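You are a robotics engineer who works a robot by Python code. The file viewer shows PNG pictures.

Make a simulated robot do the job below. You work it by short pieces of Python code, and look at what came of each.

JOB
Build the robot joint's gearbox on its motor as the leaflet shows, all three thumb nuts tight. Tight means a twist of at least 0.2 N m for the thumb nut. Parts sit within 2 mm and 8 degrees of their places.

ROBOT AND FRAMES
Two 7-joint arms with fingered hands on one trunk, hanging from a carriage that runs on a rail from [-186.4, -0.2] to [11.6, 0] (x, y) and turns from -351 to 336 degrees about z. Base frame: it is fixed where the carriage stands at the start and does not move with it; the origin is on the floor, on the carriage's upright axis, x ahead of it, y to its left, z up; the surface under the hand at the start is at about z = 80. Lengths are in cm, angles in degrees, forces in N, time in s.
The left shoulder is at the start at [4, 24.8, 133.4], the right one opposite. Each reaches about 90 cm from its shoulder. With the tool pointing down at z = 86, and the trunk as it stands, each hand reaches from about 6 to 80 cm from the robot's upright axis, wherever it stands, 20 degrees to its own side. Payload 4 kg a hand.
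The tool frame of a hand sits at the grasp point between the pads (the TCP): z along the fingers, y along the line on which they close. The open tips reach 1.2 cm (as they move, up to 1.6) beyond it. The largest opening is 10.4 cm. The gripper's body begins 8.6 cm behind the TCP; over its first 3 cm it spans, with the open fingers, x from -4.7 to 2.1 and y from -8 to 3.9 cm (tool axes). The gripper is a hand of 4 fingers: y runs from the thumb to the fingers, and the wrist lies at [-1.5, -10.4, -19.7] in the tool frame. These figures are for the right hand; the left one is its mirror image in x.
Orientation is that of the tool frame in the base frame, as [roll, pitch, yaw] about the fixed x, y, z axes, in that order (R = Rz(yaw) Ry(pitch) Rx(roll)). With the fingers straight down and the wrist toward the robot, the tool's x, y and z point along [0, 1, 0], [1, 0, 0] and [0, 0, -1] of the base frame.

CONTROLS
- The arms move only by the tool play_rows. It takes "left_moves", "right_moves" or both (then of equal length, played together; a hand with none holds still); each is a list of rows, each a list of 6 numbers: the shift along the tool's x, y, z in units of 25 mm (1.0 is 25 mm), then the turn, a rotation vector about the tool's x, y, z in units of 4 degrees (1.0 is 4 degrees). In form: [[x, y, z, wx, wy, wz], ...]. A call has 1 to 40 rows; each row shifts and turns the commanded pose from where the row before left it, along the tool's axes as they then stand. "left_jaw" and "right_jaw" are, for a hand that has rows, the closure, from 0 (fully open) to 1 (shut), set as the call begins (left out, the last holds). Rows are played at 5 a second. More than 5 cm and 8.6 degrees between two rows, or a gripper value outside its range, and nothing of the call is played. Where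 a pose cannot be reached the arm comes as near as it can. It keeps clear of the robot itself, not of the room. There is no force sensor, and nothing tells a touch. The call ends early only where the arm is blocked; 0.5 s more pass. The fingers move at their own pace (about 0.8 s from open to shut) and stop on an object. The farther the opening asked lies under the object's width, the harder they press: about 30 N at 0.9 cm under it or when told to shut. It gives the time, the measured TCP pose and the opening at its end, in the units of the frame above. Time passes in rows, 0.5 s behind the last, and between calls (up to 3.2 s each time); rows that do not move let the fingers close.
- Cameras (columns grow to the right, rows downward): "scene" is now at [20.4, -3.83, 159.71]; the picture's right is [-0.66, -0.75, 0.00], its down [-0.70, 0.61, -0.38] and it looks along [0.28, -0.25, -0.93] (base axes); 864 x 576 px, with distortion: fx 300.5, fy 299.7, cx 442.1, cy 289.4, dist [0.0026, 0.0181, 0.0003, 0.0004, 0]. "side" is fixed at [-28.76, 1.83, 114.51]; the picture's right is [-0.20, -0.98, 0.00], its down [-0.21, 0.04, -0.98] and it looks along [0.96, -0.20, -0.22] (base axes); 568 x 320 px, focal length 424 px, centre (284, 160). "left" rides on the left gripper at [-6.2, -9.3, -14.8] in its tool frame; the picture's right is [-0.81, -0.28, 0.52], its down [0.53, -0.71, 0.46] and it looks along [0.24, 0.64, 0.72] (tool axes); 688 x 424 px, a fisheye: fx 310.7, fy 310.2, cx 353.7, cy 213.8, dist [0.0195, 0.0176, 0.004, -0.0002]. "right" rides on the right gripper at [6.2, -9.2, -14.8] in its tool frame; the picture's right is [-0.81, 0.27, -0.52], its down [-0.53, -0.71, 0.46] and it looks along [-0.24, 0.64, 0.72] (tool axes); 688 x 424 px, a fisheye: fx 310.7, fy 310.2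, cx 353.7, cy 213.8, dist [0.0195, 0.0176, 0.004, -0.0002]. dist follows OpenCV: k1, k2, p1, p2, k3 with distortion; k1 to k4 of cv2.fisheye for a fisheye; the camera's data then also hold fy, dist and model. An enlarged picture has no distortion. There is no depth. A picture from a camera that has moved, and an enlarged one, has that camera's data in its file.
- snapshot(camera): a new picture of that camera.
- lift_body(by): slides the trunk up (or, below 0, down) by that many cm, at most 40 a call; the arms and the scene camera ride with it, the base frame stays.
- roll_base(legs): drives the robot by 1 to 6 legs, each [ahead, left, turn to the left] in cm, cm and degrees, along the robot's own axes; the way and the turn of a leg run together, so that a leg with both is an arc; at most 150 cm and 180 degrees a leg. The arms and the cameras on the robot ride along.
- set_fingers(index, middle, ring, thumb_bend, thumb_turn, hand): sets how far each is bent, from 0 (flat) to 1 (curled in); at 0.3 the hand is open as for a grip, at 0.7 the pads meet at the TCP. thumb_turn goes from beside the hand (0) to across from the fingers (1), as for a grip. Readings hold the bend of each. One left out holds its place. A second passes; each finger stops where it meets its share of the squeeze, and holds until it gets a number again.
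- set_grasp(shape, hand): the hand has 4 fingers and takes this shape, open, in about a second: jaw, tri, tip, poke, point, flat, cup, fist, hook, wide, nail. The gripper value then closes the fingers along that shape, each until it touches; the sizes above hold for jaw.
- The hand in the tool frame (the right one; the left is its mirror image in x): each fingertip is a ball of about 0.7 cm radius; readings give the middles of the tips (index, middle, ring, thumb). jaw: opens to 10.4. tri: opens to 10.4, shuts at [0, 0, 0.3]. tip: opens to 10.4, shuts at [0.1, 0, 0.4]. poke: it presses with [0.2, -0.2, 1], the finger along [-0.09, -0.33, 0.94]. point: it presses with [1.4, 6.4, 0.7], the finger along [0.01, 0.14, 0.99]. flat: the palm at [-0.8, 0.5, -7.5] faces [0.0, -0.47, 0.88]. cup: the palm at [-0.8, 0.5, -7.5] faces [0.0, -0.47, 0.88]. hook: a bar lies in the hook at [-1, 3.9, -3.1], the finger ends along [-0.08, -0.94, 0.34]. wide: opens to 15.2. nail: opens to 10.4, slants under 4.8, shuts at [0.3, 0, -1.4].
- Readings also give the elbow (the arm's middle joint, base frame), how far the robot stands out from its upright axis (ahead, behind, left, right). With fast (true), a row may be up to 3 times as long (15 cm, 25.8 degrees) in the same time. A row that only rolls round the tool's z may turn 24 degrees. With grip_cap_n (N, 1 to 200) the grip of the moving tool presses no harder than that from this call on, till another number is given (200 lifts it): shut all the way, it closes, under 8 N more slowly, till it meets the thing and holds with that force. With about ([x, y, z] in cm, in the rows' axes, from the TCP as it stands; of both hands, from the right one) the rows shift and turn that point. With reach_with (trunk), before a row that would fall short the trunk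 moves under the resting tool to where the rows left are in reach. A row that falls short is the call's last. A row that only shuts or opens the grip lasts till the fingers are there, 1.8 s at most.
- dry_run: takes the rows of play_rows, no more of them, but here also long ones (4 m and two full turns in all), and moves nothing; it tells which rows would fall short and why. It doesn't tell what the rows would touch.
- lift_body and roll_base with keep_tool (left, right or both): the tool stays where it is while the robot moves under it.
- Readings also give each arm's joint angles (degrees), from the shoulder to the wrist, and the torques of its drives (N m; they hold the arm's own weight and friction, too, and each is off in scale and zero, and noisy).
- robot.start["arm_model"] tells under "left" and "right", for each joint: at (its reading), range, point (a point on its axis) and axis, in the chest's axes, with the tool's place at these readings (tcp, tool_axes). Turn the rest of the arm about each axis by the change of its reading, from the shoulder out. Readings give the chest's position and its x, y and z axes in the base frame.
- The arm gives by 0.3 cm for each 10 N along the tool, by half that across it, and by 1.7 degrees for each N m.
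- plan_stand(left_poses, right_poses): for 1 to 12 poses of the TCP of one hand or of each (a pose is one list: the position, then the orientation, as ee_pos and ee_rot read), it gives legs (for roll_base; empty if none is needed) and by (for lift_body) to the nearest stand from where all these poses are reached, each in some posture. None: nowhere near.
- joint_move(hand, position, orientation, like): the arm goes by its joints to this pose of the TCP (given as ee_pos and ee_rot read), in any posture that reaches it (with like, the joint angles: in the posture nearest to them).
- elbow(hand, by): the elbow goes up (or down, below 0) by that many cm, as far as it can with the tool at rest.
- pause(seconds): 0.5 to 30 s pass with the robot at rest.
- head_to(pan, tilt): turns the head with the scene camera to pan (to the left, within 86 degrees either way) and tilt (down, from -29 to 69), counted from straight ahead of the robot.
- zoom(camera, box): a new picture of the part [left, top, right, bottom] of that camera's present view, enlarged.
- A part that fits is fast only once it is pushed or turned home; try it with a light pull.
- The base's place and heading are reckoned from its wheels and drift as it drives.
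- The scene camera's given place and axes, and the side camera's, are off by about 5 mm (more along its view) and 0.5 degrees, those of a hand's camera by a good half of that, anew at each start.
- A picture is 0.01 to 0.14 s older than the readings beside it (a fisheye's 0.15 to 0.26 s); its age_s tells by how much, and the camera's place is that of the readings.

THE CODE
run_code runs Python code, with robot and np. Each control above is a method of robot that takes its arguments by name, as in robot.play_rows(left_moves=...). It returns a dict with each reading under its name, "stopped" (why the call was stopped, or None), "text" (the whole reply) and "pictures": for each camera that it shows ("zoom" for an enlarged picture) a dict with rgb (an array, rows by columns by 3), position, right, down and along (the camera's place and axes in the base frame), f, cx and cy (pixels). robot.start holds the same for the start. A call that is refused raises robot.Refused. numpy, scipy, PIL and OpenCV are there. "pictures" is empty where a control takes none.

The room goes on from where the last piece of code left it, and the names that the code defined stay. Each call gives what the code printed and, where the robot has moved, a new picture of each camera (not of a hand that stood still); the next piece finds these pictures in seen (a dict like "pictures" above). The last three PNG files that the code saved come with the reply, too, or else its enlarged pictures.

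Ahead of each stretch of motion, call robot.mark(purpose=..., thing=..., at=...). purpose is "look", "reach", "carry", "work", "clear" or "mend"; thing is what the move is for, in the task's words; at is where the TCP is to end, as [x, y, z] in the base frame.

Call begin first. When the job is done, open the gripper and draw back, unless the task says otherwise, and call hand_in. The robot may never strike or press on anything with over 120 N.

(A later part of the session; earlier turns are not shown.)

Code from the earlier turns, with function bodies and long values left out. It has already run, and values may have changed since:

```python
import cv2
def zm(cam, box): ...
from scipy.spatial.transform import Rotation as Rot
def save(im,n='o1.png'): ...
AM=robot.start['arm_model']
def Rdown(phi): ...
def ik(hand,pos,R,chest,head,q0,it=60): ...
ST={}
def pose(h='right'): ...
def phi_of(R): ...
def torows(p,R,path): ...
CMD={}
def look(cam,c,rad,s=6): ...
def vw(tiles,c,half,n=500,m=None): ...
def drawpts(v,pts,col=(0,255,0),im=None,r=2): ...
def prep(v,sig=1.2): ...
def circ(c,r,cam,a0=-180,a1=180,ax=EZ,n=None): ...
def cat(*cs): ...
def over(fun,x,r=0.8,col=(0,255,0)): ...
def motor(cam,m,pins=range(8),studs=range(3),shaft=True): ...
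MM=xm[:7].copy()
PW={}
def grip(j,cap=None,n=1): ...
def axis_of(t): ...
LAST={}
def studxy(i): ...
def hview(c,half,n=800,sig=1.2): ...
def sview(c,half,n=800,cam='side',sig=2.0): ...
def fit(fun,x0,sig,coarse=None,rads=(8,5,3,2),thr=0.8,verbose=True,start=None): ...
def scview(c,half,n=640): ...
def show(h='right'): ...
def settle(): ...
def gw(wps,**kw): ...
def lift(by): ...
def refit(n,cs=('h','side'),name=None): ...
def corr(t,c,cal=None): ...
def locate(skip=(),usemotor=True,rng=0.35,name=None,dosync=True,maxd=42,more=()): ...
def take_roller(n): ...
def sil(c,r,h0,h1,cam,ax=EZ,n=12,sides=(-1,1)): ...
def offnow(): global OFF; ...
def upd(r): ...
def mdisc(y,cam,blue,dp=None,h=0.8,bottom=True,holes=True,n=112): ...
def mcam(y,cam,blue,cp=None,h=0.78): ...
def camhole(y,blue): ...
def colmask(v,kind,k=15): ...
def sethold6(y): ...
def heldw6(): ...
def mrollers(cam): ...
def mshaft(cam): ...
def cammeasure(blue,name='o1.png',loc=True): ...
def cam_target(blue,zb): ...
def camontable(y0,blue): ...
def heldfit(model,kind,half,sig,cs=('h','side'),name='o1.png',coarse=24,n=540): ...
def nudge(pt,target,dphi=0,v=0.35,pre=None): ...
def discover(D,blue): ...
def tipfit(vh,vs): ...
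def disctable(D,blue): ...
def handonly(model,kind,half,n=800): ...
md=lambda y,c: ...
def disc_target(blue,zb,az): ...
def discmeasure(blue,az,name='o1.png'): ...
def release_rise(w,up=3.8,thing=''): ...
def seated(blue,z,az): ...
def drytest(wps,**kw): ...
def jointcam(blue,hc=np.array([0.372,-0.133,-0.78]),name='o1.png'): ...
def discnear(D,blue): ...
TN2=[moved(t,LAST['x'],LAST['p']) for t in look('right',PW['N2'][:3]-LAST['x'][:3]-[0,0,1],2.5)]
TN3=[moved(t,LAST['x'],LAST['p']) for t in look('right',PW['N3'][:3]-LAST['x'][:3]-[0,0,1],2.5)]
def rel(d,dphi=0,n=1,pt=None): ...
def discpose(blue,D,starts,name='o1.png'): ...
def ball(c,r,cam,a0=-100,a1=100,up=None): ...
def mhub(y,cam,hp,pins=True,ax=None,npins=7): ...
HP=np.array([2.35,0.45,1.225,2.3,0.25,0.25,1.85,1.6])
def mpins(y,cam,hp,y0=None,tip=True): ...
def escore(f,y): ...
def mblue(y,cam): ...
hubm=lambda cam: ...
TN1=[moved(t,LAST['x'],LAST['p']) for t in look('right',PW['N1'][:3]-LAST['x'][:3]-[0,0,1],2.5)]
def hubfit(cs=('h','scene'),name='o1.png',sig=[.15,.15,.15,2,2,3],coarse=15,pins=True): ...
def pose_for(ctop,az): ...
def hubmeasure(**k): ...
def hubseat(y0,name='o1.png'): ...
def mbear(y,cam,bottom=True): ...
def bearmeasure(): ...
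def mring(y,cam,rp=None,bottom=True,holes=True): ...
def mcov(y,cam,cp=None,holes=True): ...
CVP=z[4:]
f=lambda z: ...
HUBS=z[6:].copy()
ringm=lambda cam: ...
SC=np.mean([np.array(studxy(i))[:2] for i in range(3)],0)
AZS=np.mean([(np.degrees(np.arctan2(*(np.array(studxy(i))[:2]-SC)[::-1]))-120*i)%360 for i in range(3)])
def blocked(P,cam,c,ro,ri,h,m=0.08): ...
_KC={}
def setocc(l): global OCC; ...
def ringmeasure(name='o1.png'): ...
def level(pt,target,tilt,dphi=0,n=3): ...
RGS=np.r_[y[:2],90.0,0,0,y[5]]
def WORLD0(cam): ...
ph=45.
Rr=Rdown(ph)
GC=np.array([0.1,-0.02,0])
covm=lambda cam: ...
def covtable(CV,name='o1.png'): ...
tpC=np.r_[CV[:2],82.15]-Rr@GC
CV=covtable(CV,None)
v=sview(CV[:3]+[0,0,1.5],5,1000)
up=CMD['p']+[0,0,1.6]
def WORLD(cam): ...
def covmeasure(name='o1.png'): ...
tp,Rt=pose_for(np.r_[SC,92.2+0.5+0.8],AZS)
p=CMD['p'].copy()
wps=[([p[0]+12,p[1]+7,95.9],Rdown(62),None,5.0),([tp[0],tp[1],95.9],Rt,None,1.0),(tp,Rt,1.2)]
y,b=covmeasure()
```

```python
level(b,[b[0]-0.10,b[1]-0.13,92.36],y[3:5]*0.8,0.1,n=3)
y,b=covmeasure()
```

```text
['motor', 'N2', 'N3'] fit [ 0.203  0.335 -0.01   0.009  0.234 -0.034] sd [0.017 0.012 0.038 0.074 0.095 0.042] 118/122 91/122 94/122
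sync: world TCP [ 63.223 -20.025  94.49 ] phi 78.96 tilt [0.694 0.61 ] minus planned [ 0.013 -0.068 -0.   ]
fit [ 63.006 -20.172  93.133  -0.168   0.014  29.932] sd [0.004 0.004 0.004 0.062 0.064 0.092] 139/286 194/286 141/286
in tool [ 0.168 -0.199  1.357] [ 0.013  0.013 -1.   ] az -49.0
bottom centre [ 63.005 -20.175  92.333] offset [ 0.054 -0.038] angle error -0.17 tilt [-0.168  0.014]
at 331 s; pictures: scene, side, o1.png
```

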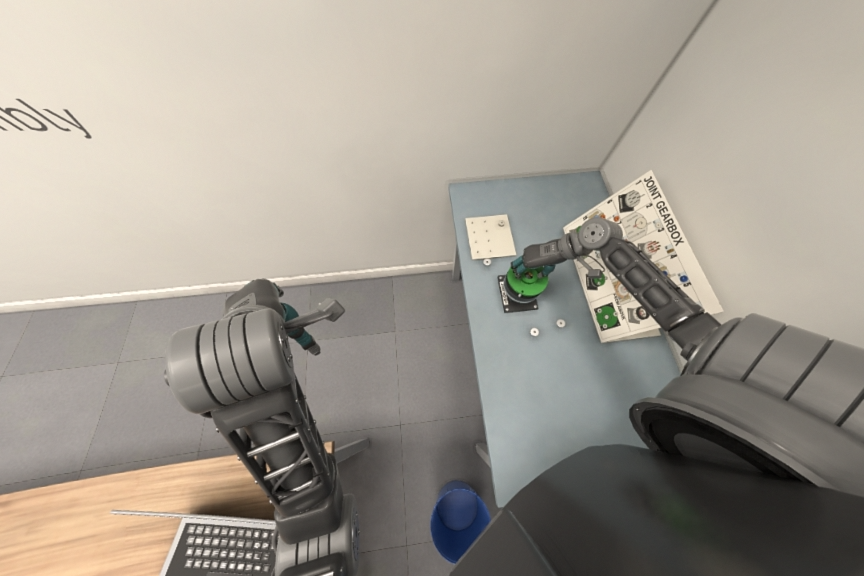

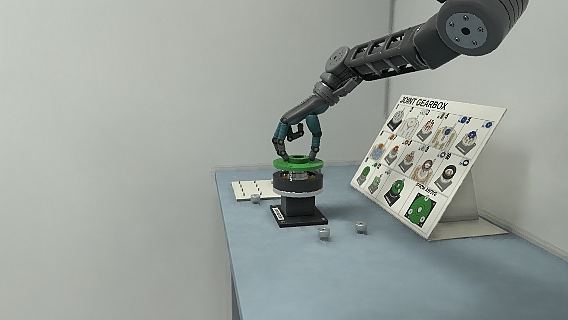

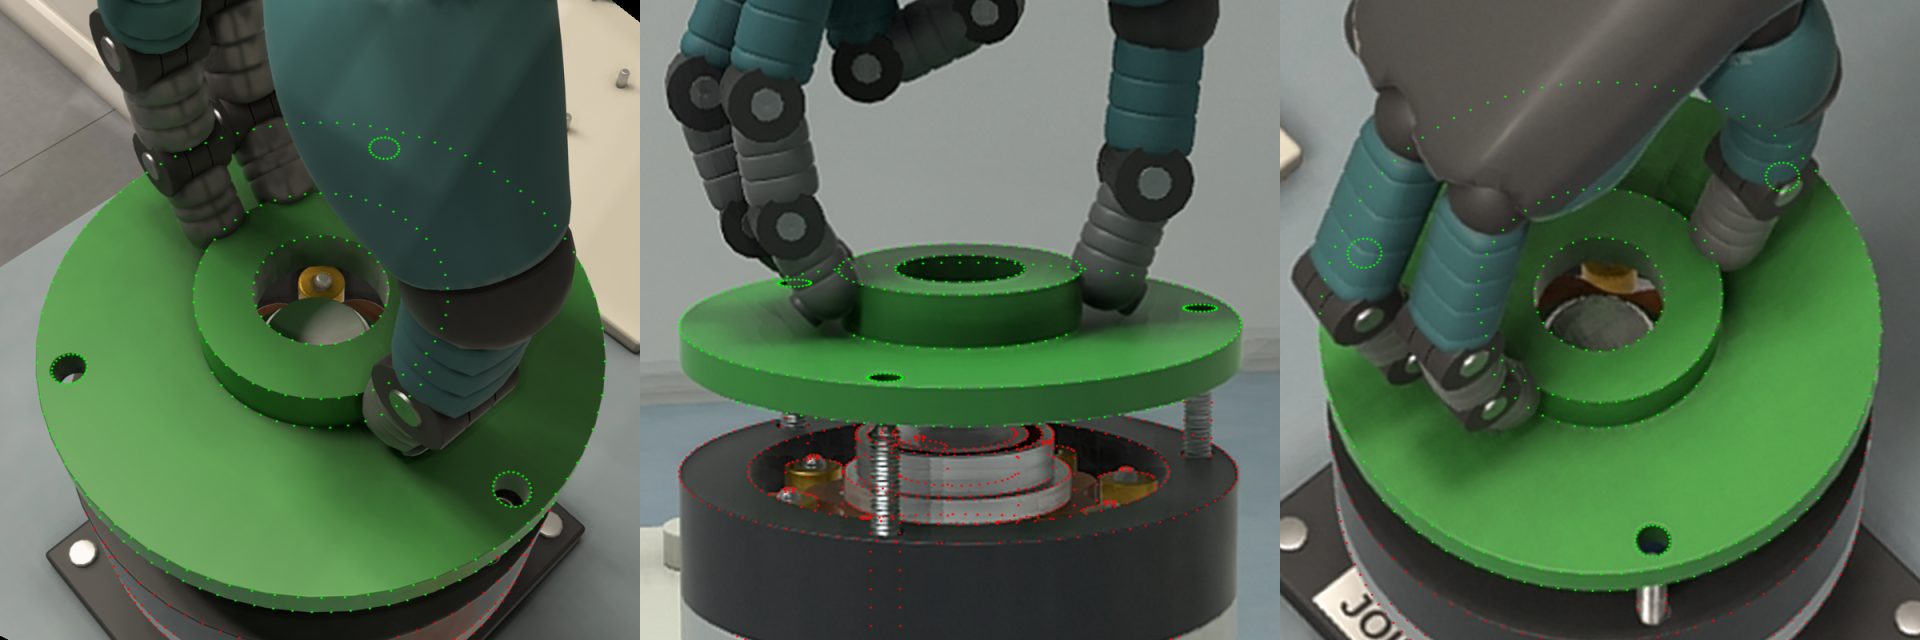

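```python
p=CMD['p'].copy(); R0=CMD['R']
ds=[(-0.03,0.02,-0.1),(-0.04,0.03,-0.25),(-0.04,0.03,-0.42),(-0.04,0.03,-0.65),(-0.04,0.04,-0.9),(-0.04,0.05,-1.15),(-0.04,0.06,-1.35)]
r=upd(robot.play_rows(right_moves=torows(p,R0,[(p+d,R0) for d in ds]))); CMD['p']=p+ds[-1]; print(r.get('stopped')); settle(); show()
y,b=covmeasure()
```

```text
None
 t 332.9 [62.98, -20.14, 93.1] [179.4, -0.5, 169.0] w 4.1 tips [[0.86, 2.69, 0.45], [-0.9, 2.65, 0.41], [0.08, -3.04, 0.38]] q [-30.4, 30.9, 24.6, 96.0, 75.5, -64.6, -73.8] elb [29.72, -39.26, 121.86]
['motor', 'N2', 'N3'] fit [ 0.169  0.235 -0.037 -0.014  0.336 -0.011] sd [0.01  0.009 0.023 0.065 0.063 0.039] 146/162 81/122 99/122
sync: world TCP [ 63.149 -19.905  93.063] phi 78.98 tilt [0.67  0.712] minus planned [-0.034  0.06  -0.077]
fit [ 62.932 -20.084  91.75    0.122  -0.573  30.066] sd [0.004 0.004 0.005 0.081 0.069 0.119] 131/286 149/286 146/286
in tool [ 0.16  -0.229  1.313] [ 0.024  0.005 -1.   ] az -48.9
bottom centre [ 62.94  -20.082  90.95 ] offset [-0.012  0.054] angle error -0.04 tilt [ 0.122 -0.573]
at 333 s; pictures: scene, right, side, o1.png
```

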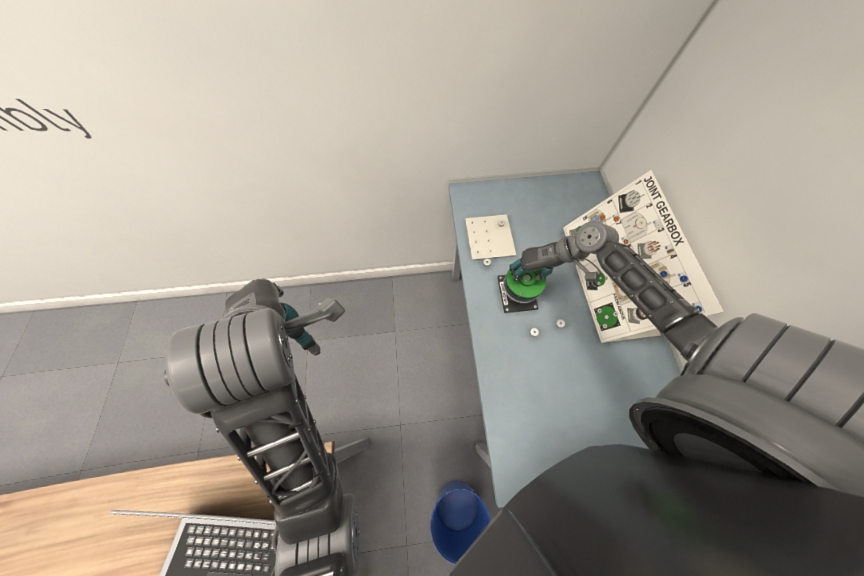

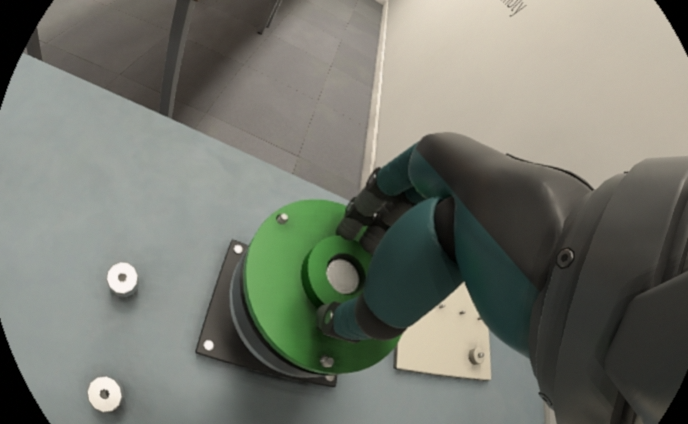

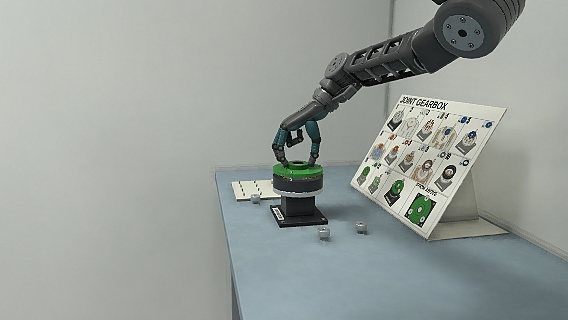

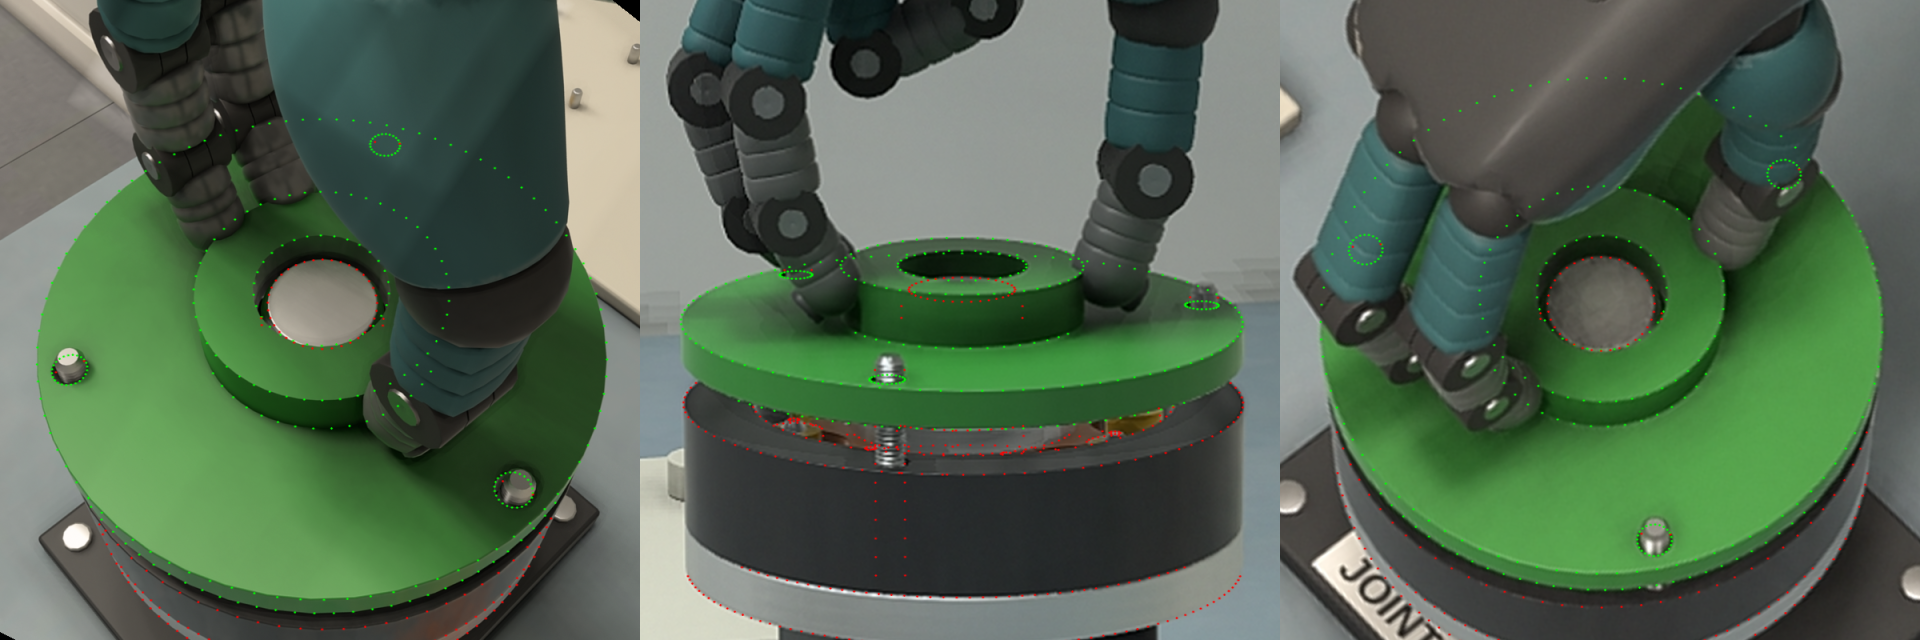

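```python
rel([0.01,0.0,-0.95],n=5); show()
y,b=covmeasure()
```

```text
t 334.7 [63.03, -20.17, 92.23] [179.4, -0.5, 169.0] w 4.1 tips [[0.86, 2.69, 0.45], [-0.9, 2.65, 0.41], [0.08, -3.04, 0.38]] q [-29.8, 30.6, 23.9, 94.7, 75.5, -64.0, -74.9] elb [29.82, -39.06, 121.81]
['motor', 'N2', 'N3'] fit [ 0.084  0.251  0.014 -0.006  0.315 -0.021] sd [0.009 0.009 0.02  0.066 0.062 0.038] 156/299 85/122 93/122
sync: world TCP [ 63.114 -19.919  92.244] phi 78.97 tilt [0.678 0.691] minus planned [-0.045 -0.014  0.131]
fit [ 62.922 -20.104  90.922   0.039  -1.058  29.923] sd [0.005 0.004 0.006 0.078 0.081 0.114] 113/286 138/286 141/286
in tool [ 0.135 -0.23   1.323] [ 0.032  0.005 -0.999] az -49.0
bottom centre [ 62.936 -20.103  90.122] offset [-0.015  0.033] angle error -0.18 tilt [ 0.039 -1.058]
at 335 s; pictures: scene, right, side, o1.png
```

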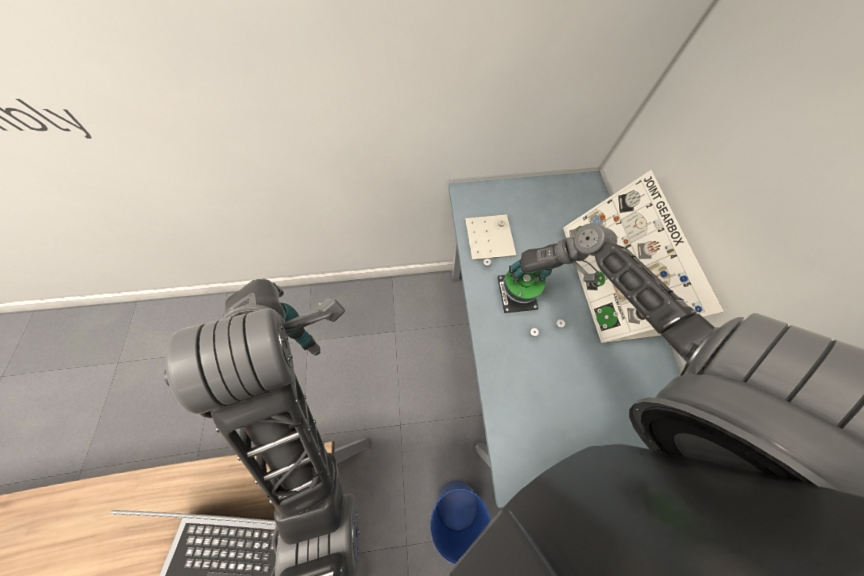

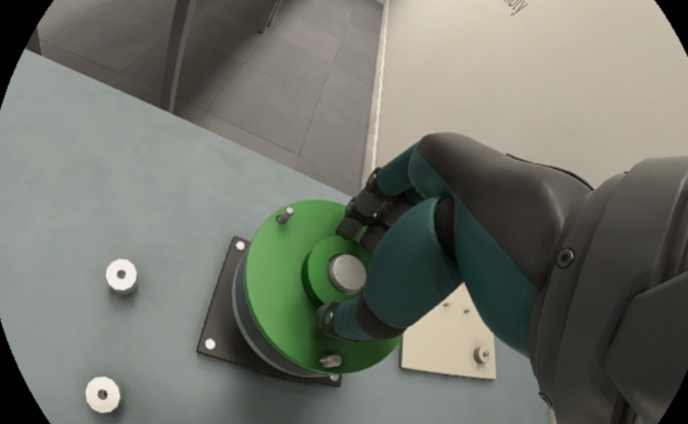

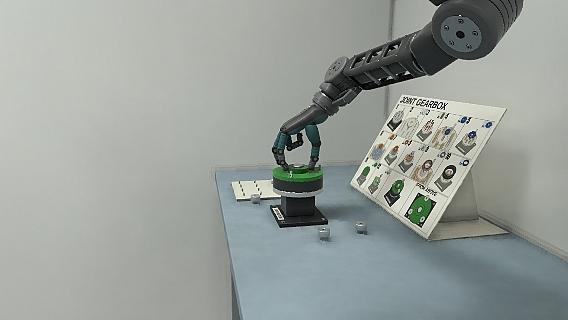

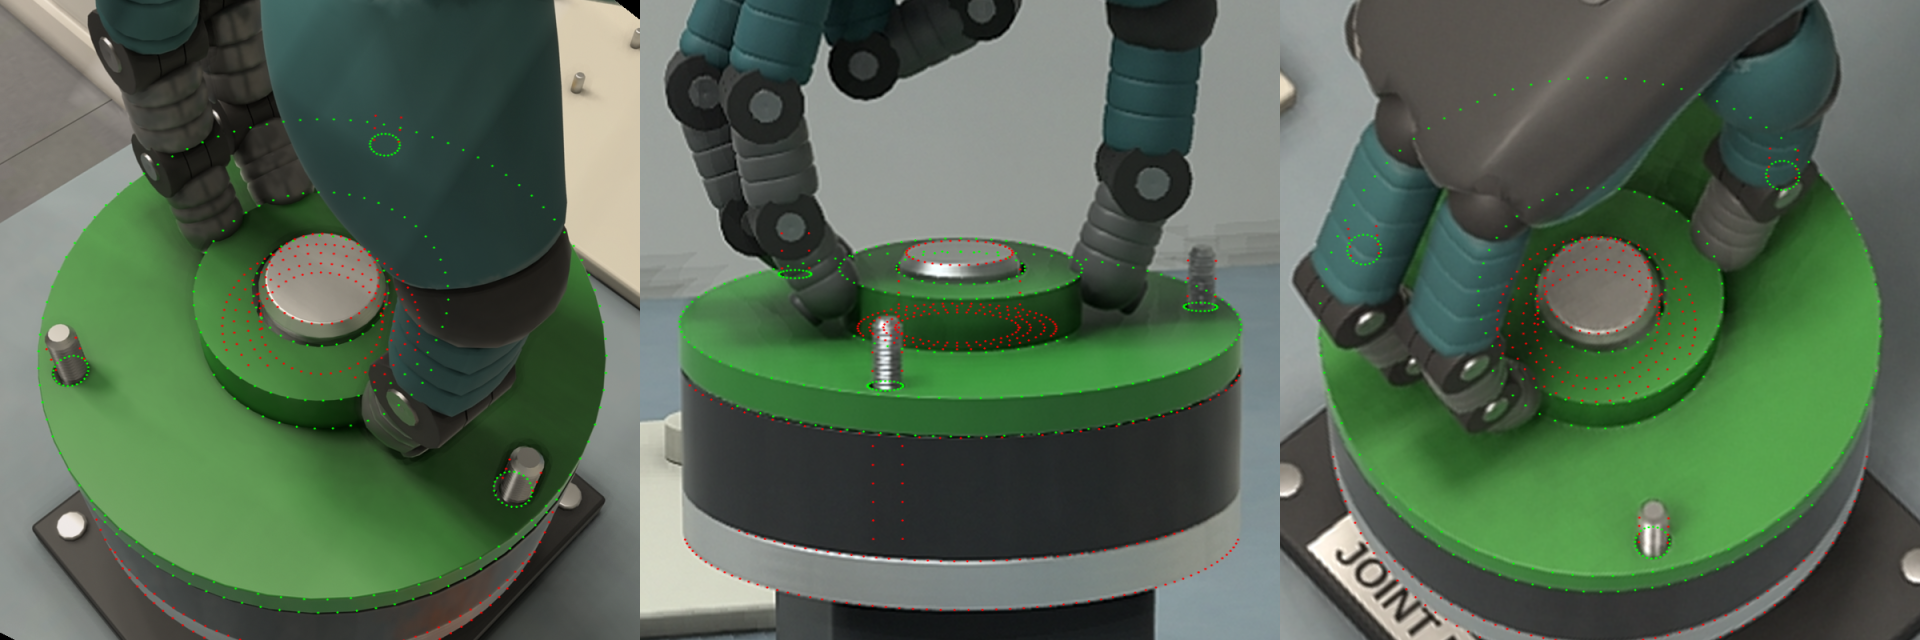

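```python
release_rise(5.7,3.4,'green cover'); settle()
CVS=np.r_[SC,90.8,0,0,AZS]; setocc([(CVS[:3],5.8,-1,0.8)]); locate()
Vs=[colmask(v,'green') for v in (hview(CVS[:3],6.6,800),sview(CVS[:3],6.6,800),scview(CVS[:3],6.6,800))]
f=lambda y:[(v,mcov(y,v['position'])) for v in Vs]
y=fit(f,CVS,[.1,.1,.2,1.5,1.5,2],coarse=12,rads=(6,5,4,3,2)); print(y-CVS); CVS=y
save(np.hstack([cv2.resize(i,(640,640),interpolation=cv2.INTER_AREA) for i in over(f,y)]),'o1.png')
TN2s=look('side',PW['N2'][:3]-[0,0,1],2.5)
ims=[vw(T,PW[n][:3]-[0,0,0.9],1.9,480)['rgb'] for T,n in ((TN1,'N1'),(TN2,'N2'),(TN3,'N3'),(TN2s,'N2'))]
save(np.hstack(ims),'o2.png')
save(np.hstack([zm('side',[402,178,447,228])['rgb'] if 0 else robot.zoom(camera='side',box=[375,165,455,235])['pictures']['zoom']['rgb']]),'o3.png')
```

```text
['motor', 'N2', 'N3'] fit [ 0.087  0.326  0.002 -0.02   0.291 -0.027] sd [0.014 0.013 0.025 0.072 0.07  0.041] 162/312 92/122 97/122
sync: world TCP [ 63.157 -19.944  95.672] phi 78.96 tilt [0.665 0.667] minus planned [ 0.043 -0.024  0.027]
fit [ 62.911 -20.15   90.805  -0.019   0.029  29.993] sd [0.004 0.003 0.004 0.061 0.062 0.096] 143/286 173/286 185/286
[-0.041 -0.014  0.005 -0.019  0.029 -0.112]
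at 338 s; pictures: scene, right, side, o1.png, o2.png, o3.png
```

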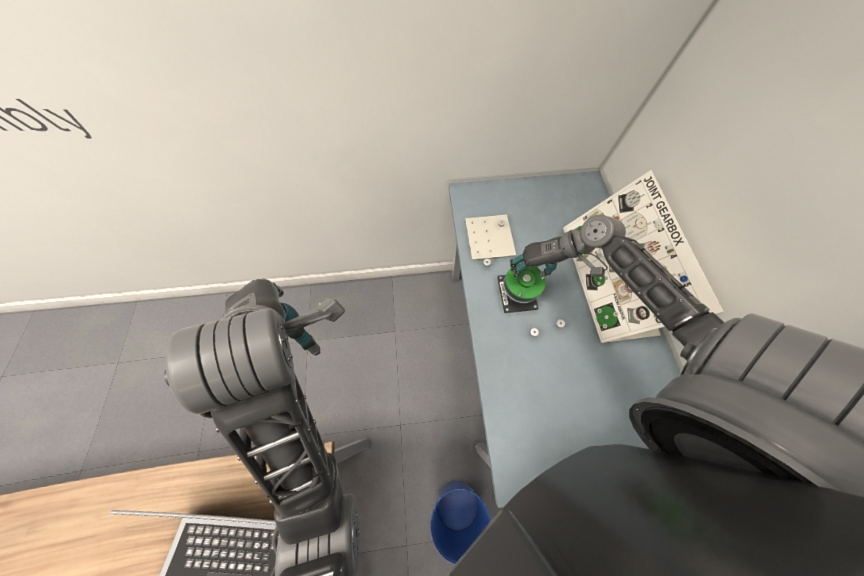

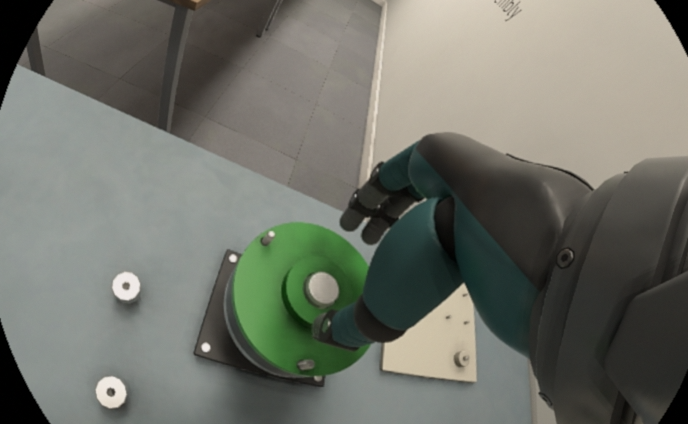

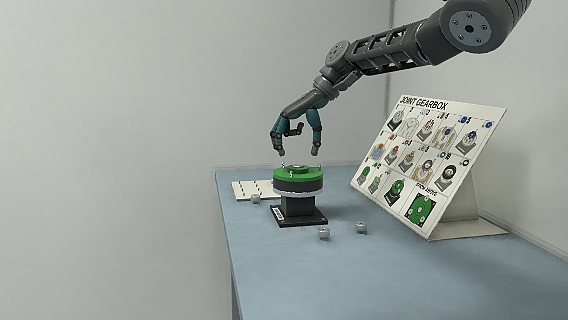

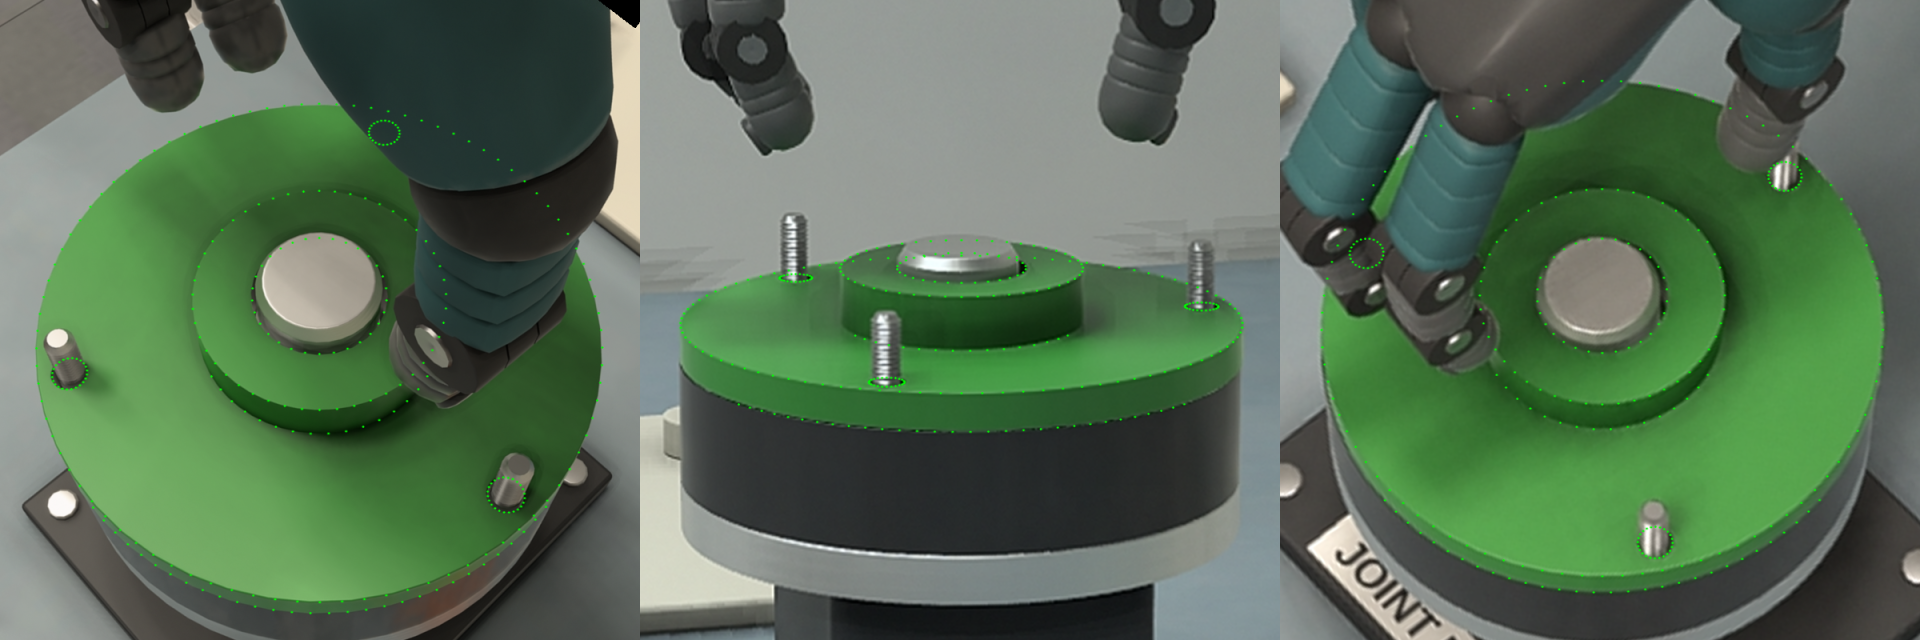

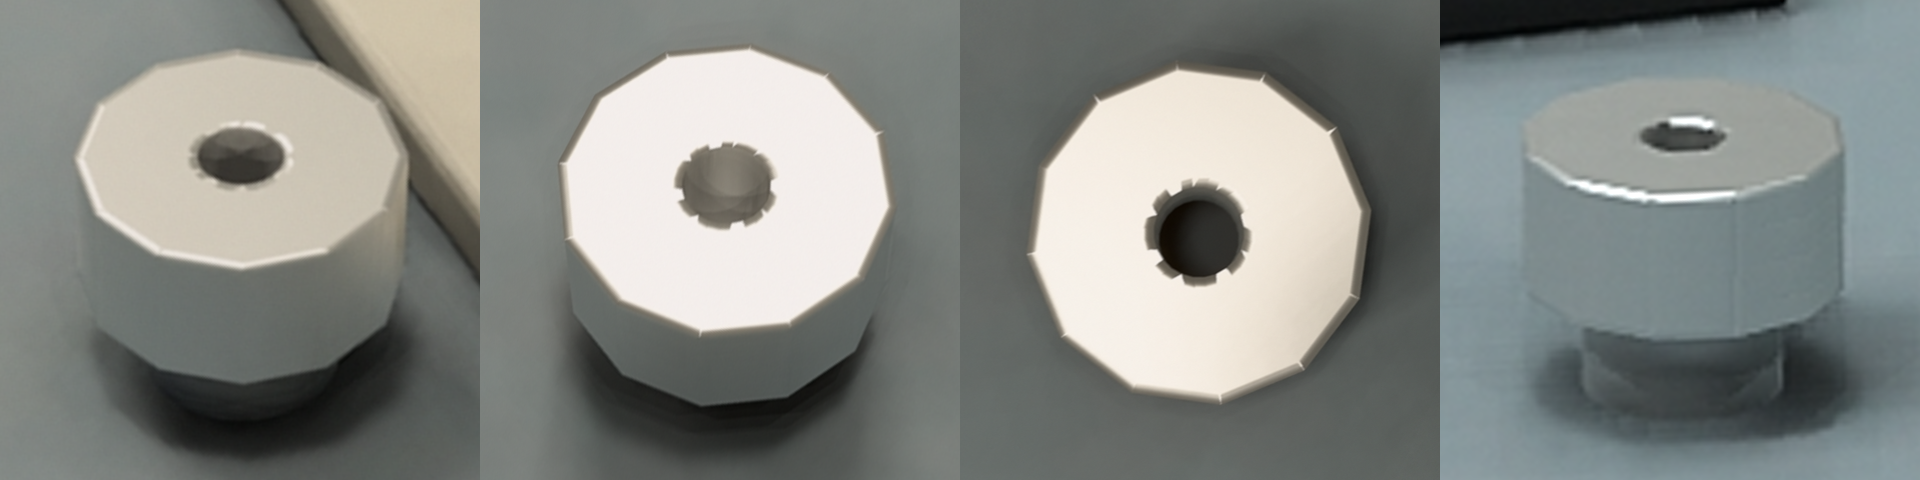

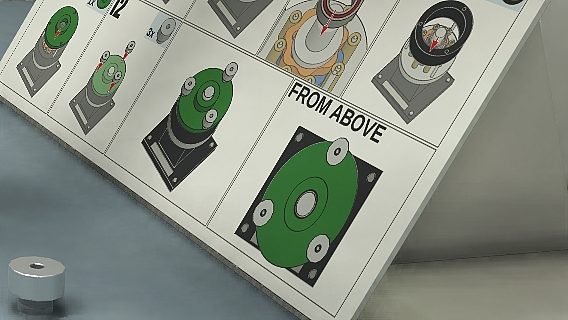

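```python
NP=np.array([1.3,1.3,0.8,2.1,0.33])
def mnut(y,cam,npar=None,collar=True,y0=None):
    """y: top centre, tilt2, azimuth of a corner"""
    R,th,rc,H,rb=NP if npar is None else npar
    ax=axis_of(y[3:5]); Rm=Rot.from_rotvec(np.radians([y[3],y[4],0])).as_matrix()@Rot.from_euler('z',y[5],degrees=True).as_matrix(); c=np.array(y[:3],float)
    yr=y if y0 is None else y0; ac=np.degrees(np.arctan2(cam[1]-yr[1],cam[0]-yr[0]))-yr[5]; el=np.degrees(np.arctan2(cam[2]-yr[2],np.hypot(cam[1]-yr[1],cam[0]-yr[0])))
    k0=int(np.floor(ac/30)); cs=[]; s=np.linspace(0.12,0.88,5)[:,None]
    V=lambda k,r=R:r*np.array([np.cos(k*np.pi/6),np.sin(k*np.pi/6),0])
    for j in range(-6,6):
        k=k0+j; a,b=V(k,R-0.015),V(k+1,R-0.015); t=np.tile(Rm@((b-a)/np.linalg.norm(b-a)),(5,1)); cs.append((c+(a+(b-a)*s)@Rm.T-0.015*ax,t))
        if -2<=j<=2 and el<75: cs.append((c+(a+(b-a)*s)@Rm.T-(th-0.015)*ax,t))
    cs.append(circ(c,rb,cam,ax=ax,n=14))
    if collar and el<40: cs+=[sil(c,rc,-H+0.08,-th-0.35,cam,ax,n=4),circ(c-H*ax,rc,cam,-60,60,ax,n=12)]
    return cat(*cs)
def nutaz(Vs,y,collar=True):
    az=np.arange(0,30,1.5); sc=[escore(lambda y:[(v,mnut(y,v['position'],collar=collar)) for v in Vs],np.r_[y[:5],a]) for a in az]; return az[np.argmax(sc)]
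NUT={}
ims=[]
for n,Ts in (('N2',(TN2,TN2s)),('N3',(TN3,look('side',PW['N3'][:3]-[0,0,1],2.5))),('N1',(TN1,look('side',PW['N1'][:3]-[0,0,1],2.5)))):
    Vs=[prep(vw(T,PW[n][:3]-[0,0,0.9],1.9,400)) for T in Ts]; y0=np.r_[PW[n][:3],0,0,0]; y0[5]=nutaz(Vs,y0)
    f=lambda z:[(v,mnut([z[0],z[1],z[2],0,0,z[3]],v['position'],z[4:],y0=y0)) for v in Vs]
    z=fit(f,np.r_[y0[:3],y0[5],NP],[.1,.1,.1,5,.05,.1,.05,.1,.05],rads=(8,6,5,4,3,2),thr=0.4); NUT[n]=np.r_[z[:3],0,0,z[3]]; ims.append(np.vstack(over(f,z)))
save(np.hstack(ims))
print(AM['right']['range'],AM['right']['axis'][6],AM['right']['tool_axes'])
ch=np.array(ST['chest position'])
for i in range(3):
    q=np.array(ST['right_joint angles']); out=[]
    for sgn,rg in ((1,range(80,261,20)),(-1,range(60,-181,-20))):
        q=np.array(ST['right_joint angles'])
        for ph in rg:
            q,e=ik('right',np.r_[studxy(i)[:2],93.0],Rdown(ph),ch,34.9,q,200); out.append((ph,round(float(e),1),np.round(q).astype(int).tolist()))
    out.sort(); print(i); [print('  ',o) for o in out if i==1 or o[1]>0]
```

```text
fit [ 48.948 -22.309  82.124  24.877   1.277   1.274   0.798   2.134   0.375] sd [0.005 0.004 0.005 1.264 0.004 0.009] 52/99 77/119
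fit [ 50.804 -31.043  82.123  11.477   1.29    1.262   0.807   2.136   0.356] sd [0.005 0.004 0.005 0.976 0.003 0.008] 52/74 77/119
fit [ 74.35  -11.78   82.097   6.636   1.315   1.232   0.79    2.122   0.335] sd [0.005 0.004 0.004 0.959 0.004 0.007] 86/99 87/119
[[-66.0, 170.0], [-23.0, 147.0], [-147.0, 147.0], [2.0, 144.0], [-164.0, 164.0], [-115.0, 115.0], [-172.0, 172.0]] [0.6016, -0.0005, -0.7988] [[0.0003, 1.0, -0.0004], [1.0, -0.0003, -0.0002], [-0.0002, -0.0004, -1.0]]
0
   (240, 2.1, [74, 57, -125, 84, 86, -78, -170])
   (260, 2.5, [85, 49, -145, 93, 79, -69, -170])
1
   (-180, 0.0, [32, -21, 74, 89, -56, -113, 148])
   (-160, 0.3, [22, -21, 59, 90, -54, -113, 137])
   (-140, 0.0, [12, -20, 46, 94, -52, -111, 126])
   (-120, 0.0, [5, -21, 37, 98, -53, -105, 113])
   (-100, 0.0, [-3, -21, 30, 103, -53, -97, 100])
   (-80, 0.0, [-11, -21, 25, 109, -50, -87, 87])
   (-60, 0.0, [-18, -21, 23, 114, -46, -75, 72])
   (-40, 0.0, [-24, -20, 24, 117, -36, -62, 53])
   (-20, 0.0, [-27, -21, 27, 120, -20, -52, 28])
   (0, 0.0, [-29, -20, 32, 120, 2, -49, -3])
   (20, 0.0, [-35, -5, 28, 118, 22, -49, -16])
   (40, 0.0, [-39, 9, 26, 115, 42, -49, -33])
   (60, 0.0, [-39, 20, 24, 110, 59, -53, -52])
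   (80, 0.0, [-36, 27, 23, 105, 71, -62, -70])
   (100, 0.0, [-32, 35, 18, 100, 78, -70, -86])
   (120, 0.0, [-26, 41, 11, 95, 82, -78, -99])
   (140, 0.0, [-19, 46, 2, 91, 82, -86, -112])
   (160, 0.0, [-11, 49, -7, 89, 79, -93, -125])
   (180, 0.0, [-4, 51, -16, 89, 74, -99, -137])
   (200, 0.0, [1, 52, -25, 90, 68, -104, -150])
   (220, 0.0, [4, 53, -33, 94, 60, -106, -162])
   (240, 0.0, [17, 60, -55, 98, 59, -101, -170])
   (260, 0.0, [69, 60, -124, 103, 69, -81, -170])
2
   (240, 0.7, [85, 62, -145, 94, 87, -68, -170])
   (260, 1.9, [84, 62, -145, 101, 68, -70, -170])
at 338 s; pictures: o1.png
```

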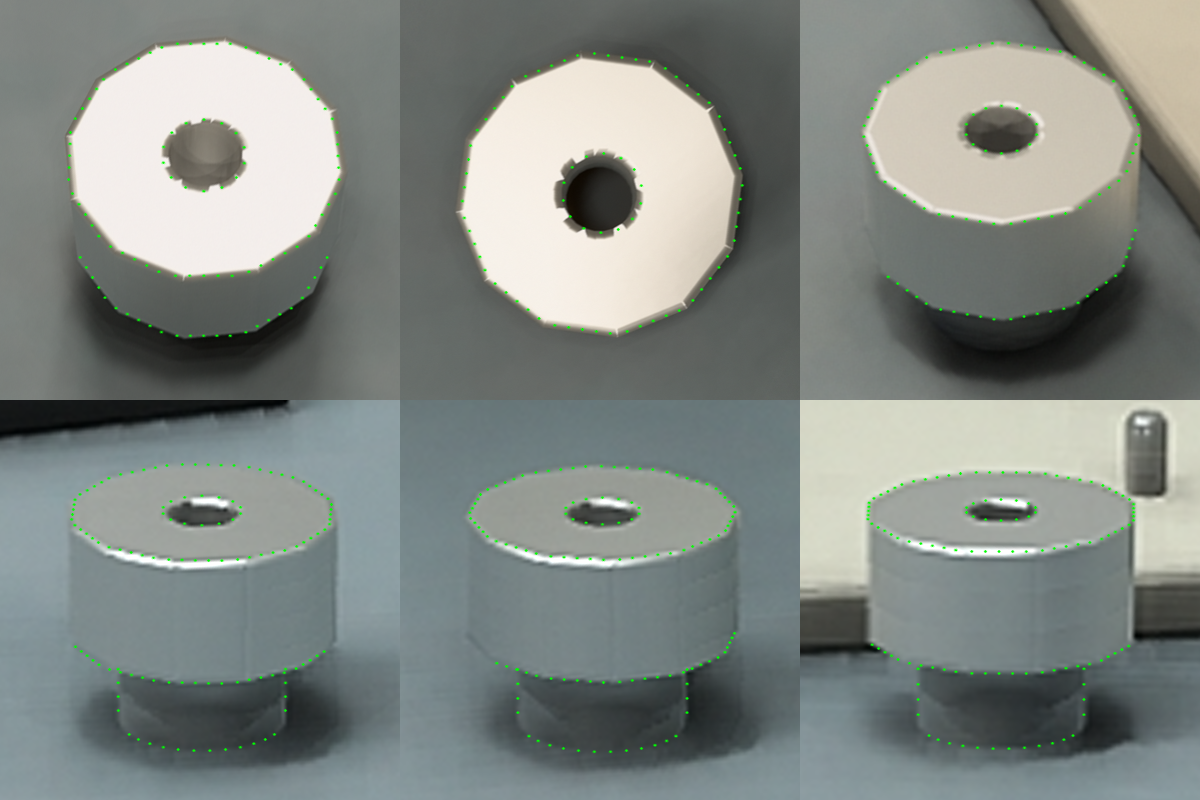

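```python
NP=np.array([1.3,1.28,0.8,2.11,0.34])
for n in NUT: NUT[n][2]=82.1
NUT['N2'][:2]=(NUT['N2'][:2]+PW['N2'][:2])/2; NUT['N3'][:2]=(NUT['N3'][:2]+PW['N3'][:2])/2
def WORLD(cam):
    B=cat(motor(cam,MM,pins=[]),circ(RGS[:3]-[0,0,2.5],5.8,cam,-50,50,n=40),mcov(CVS,cam,holes=False),circ(HUBS[:3]+[0,0,HP[3]],HP[2]-HP[4]*0.55,cam,n=30)); P,T=B
    k=[kk for kk,(c0,_) in _KC.items() if np.linalg.norm(c0-cam)<2.5]
    if not k:
        keep=~blocked(P,cam,CVS[:3]-[0,0,0.05],5.66,-1,3.2,m=0.03)&~blocked(P,cam,CVS[:3]+[0,0,1.07],2.4,-1,1.0,m=0.03)
        for o in OCC: keep&=~blocked(P,cam,*o)
        _KC[len(_KC)]=(np.array(cam),keep); k=[len(_KC)-1]
    keep=_KC[k[0]][1]; return P[keep],T[keep]
setocc([])
GNUT=np.array([0.12,-0.08,-0.12]); ph=130.; Rr=Rdown(ph); tpN=NUT['N2'][:3]-Rr@GNUT; p=CMD['p'].copy()
robot.mark(purpose='reach',thing='thumb nut 1',at=list(map(float,tpN)))
wps=[([tpN[0]+1.5,tpN[1],94.5],ph-8,None,4),(tpN+[0,0,2.2],ph,None)]
gw(wps,jaw=1-3.9/10.4,cap=8); settle(); locate(name='o1.png')
print('nut in tool',CMD['R'].T@(NUT['N2'][:3]-CMD['p']))
```

```text
10 rows 2.4s; target [ 48.971 -22.158  84.18 ] read+OFF err [-0.063 -0.106 -0.249]
 t 340.3 [48.8, -22.65, 83.99] [179.9, 0.2, -139.9] w 4.02 tips [[0.78, 2.65, 0.43], [-0.92, 2.72, 0.34], [-0.05, -2.76, 0.31]] q [-34.2, 34.4, 8.9, 88.7, 76.6, -74.5, -119.5] elb [29.22, -40.97, 123.47]
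['motor', 'N2', 'N3'] fit [-0.155  0.604  0.022  0.188  0.178 -0.18 ] sd [0.005 0.005 0.009 0.061 0.041 0.039] 189/369 68/122 56/122
sync: world TCP [ 48.665 -22.046  83.992] phi 129.92 tilt [0.317 0.024] minus planned [-0.306  0.112 -0.188]
nut in tool [-0.036 -0.371  1.891]
at 341 s; pictures: scene, right, side, o1.png
```

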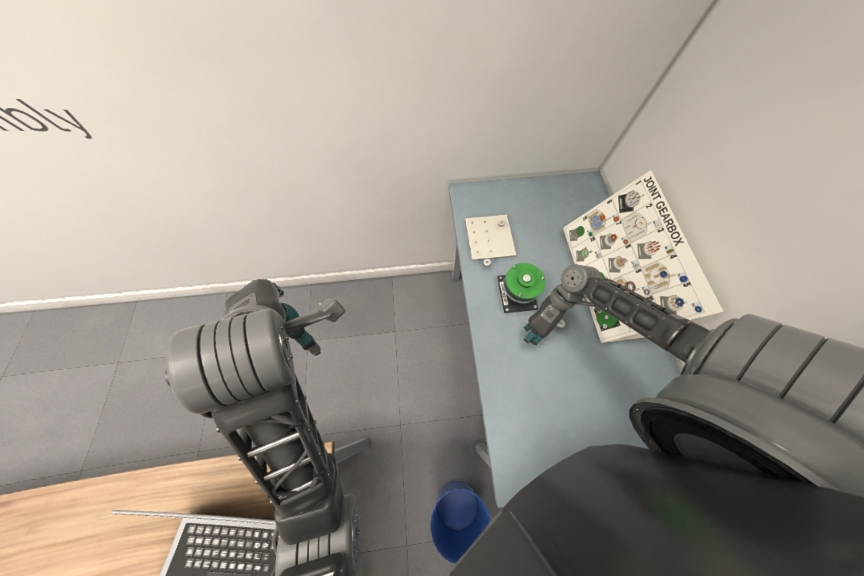

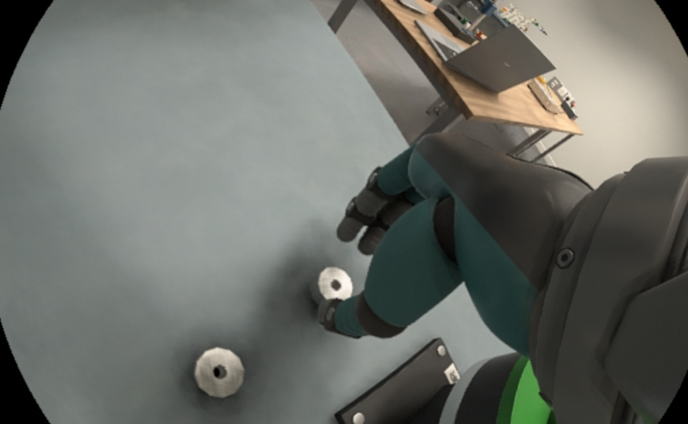

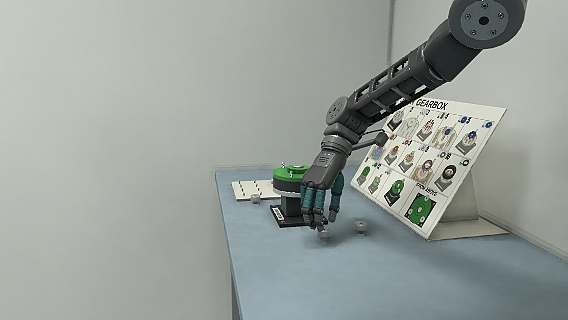

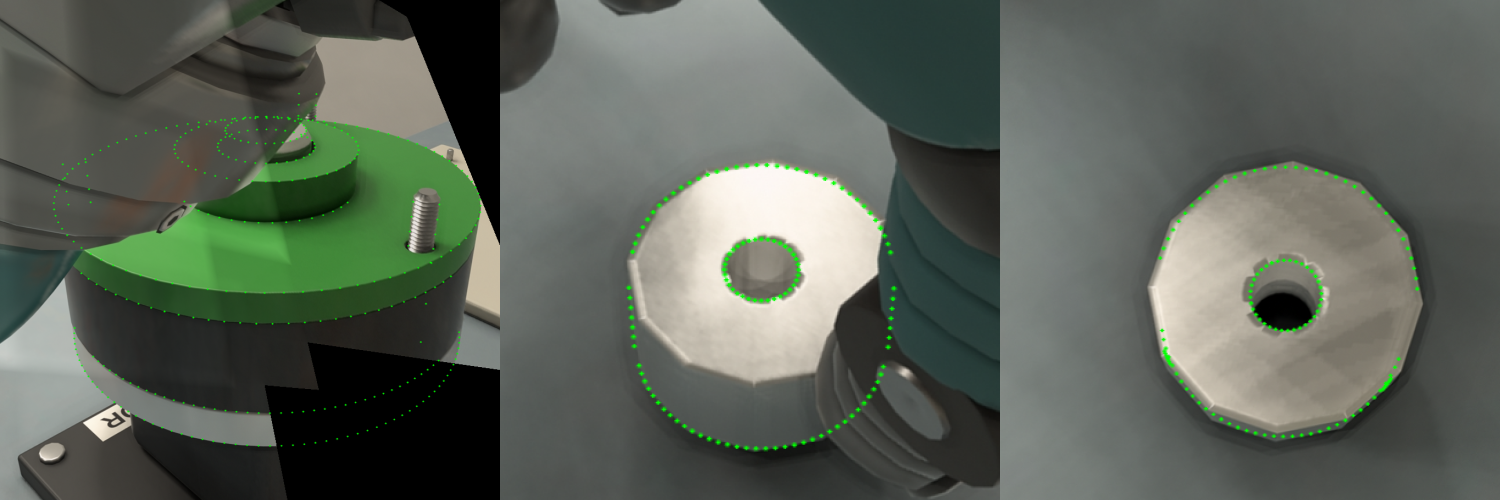

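```python
v=hview(np.r_[studxy(2)[:2],91.5],1.0,600); save(v['rgb'],'o2.png')
gw([(tpN+[0,0,1.1],ph,0.9,0.5),(tpN,ph,0.7)]); settle(); locate()
print('nut in tool',CMD['R'].T@(NUT['N2'][:3]-CMD['p']))
c=NUT['N2'][:3]-[0,0,0.5]
save(np.hstack([drawpts(v,mnut(NUT['N2'],v['position'])[0],r=0.7) for v in (hview(c,3.2,640),sview(c,3.2,640))]))
```

```text
3 rows 1.0s; target [ 48.971 -22.158  81.98 ] read+OFF err [ 0.387 -0.026 -0.2  ]
 t 341.8 [49.25, -22.57, 81.84] [-179.4, 0.0, -139.9] w 4.02 tips [[0.78, 2.65, 0.43], [-0.92, 2.72, 0.34], [-0.05, -2.76, 0.31]] q [-31.0, 33.7, 6.8, 83.8, 75.5, -73.2, -121.5] elb [30.04, -39.51, 122.28]
['motor', 'N2', 'N3'] fit [-0.111  0.453  0.081  0.269  0.079 -0.155] sd [0.005 0.005 0.008 0.057 0.041 0.036] 169/369 74/122 66/122
sync: world TCP [ 49.119 -22.117  81.941] phi 129.94 tilt [-0.19  -0.306] minus planned [ 0.148  0.041 -0.039]
nut in tool [ 0.259 -0.017 -0.159]
at 342 s; pictures: scene, right, side, o2.png, o1.png
```

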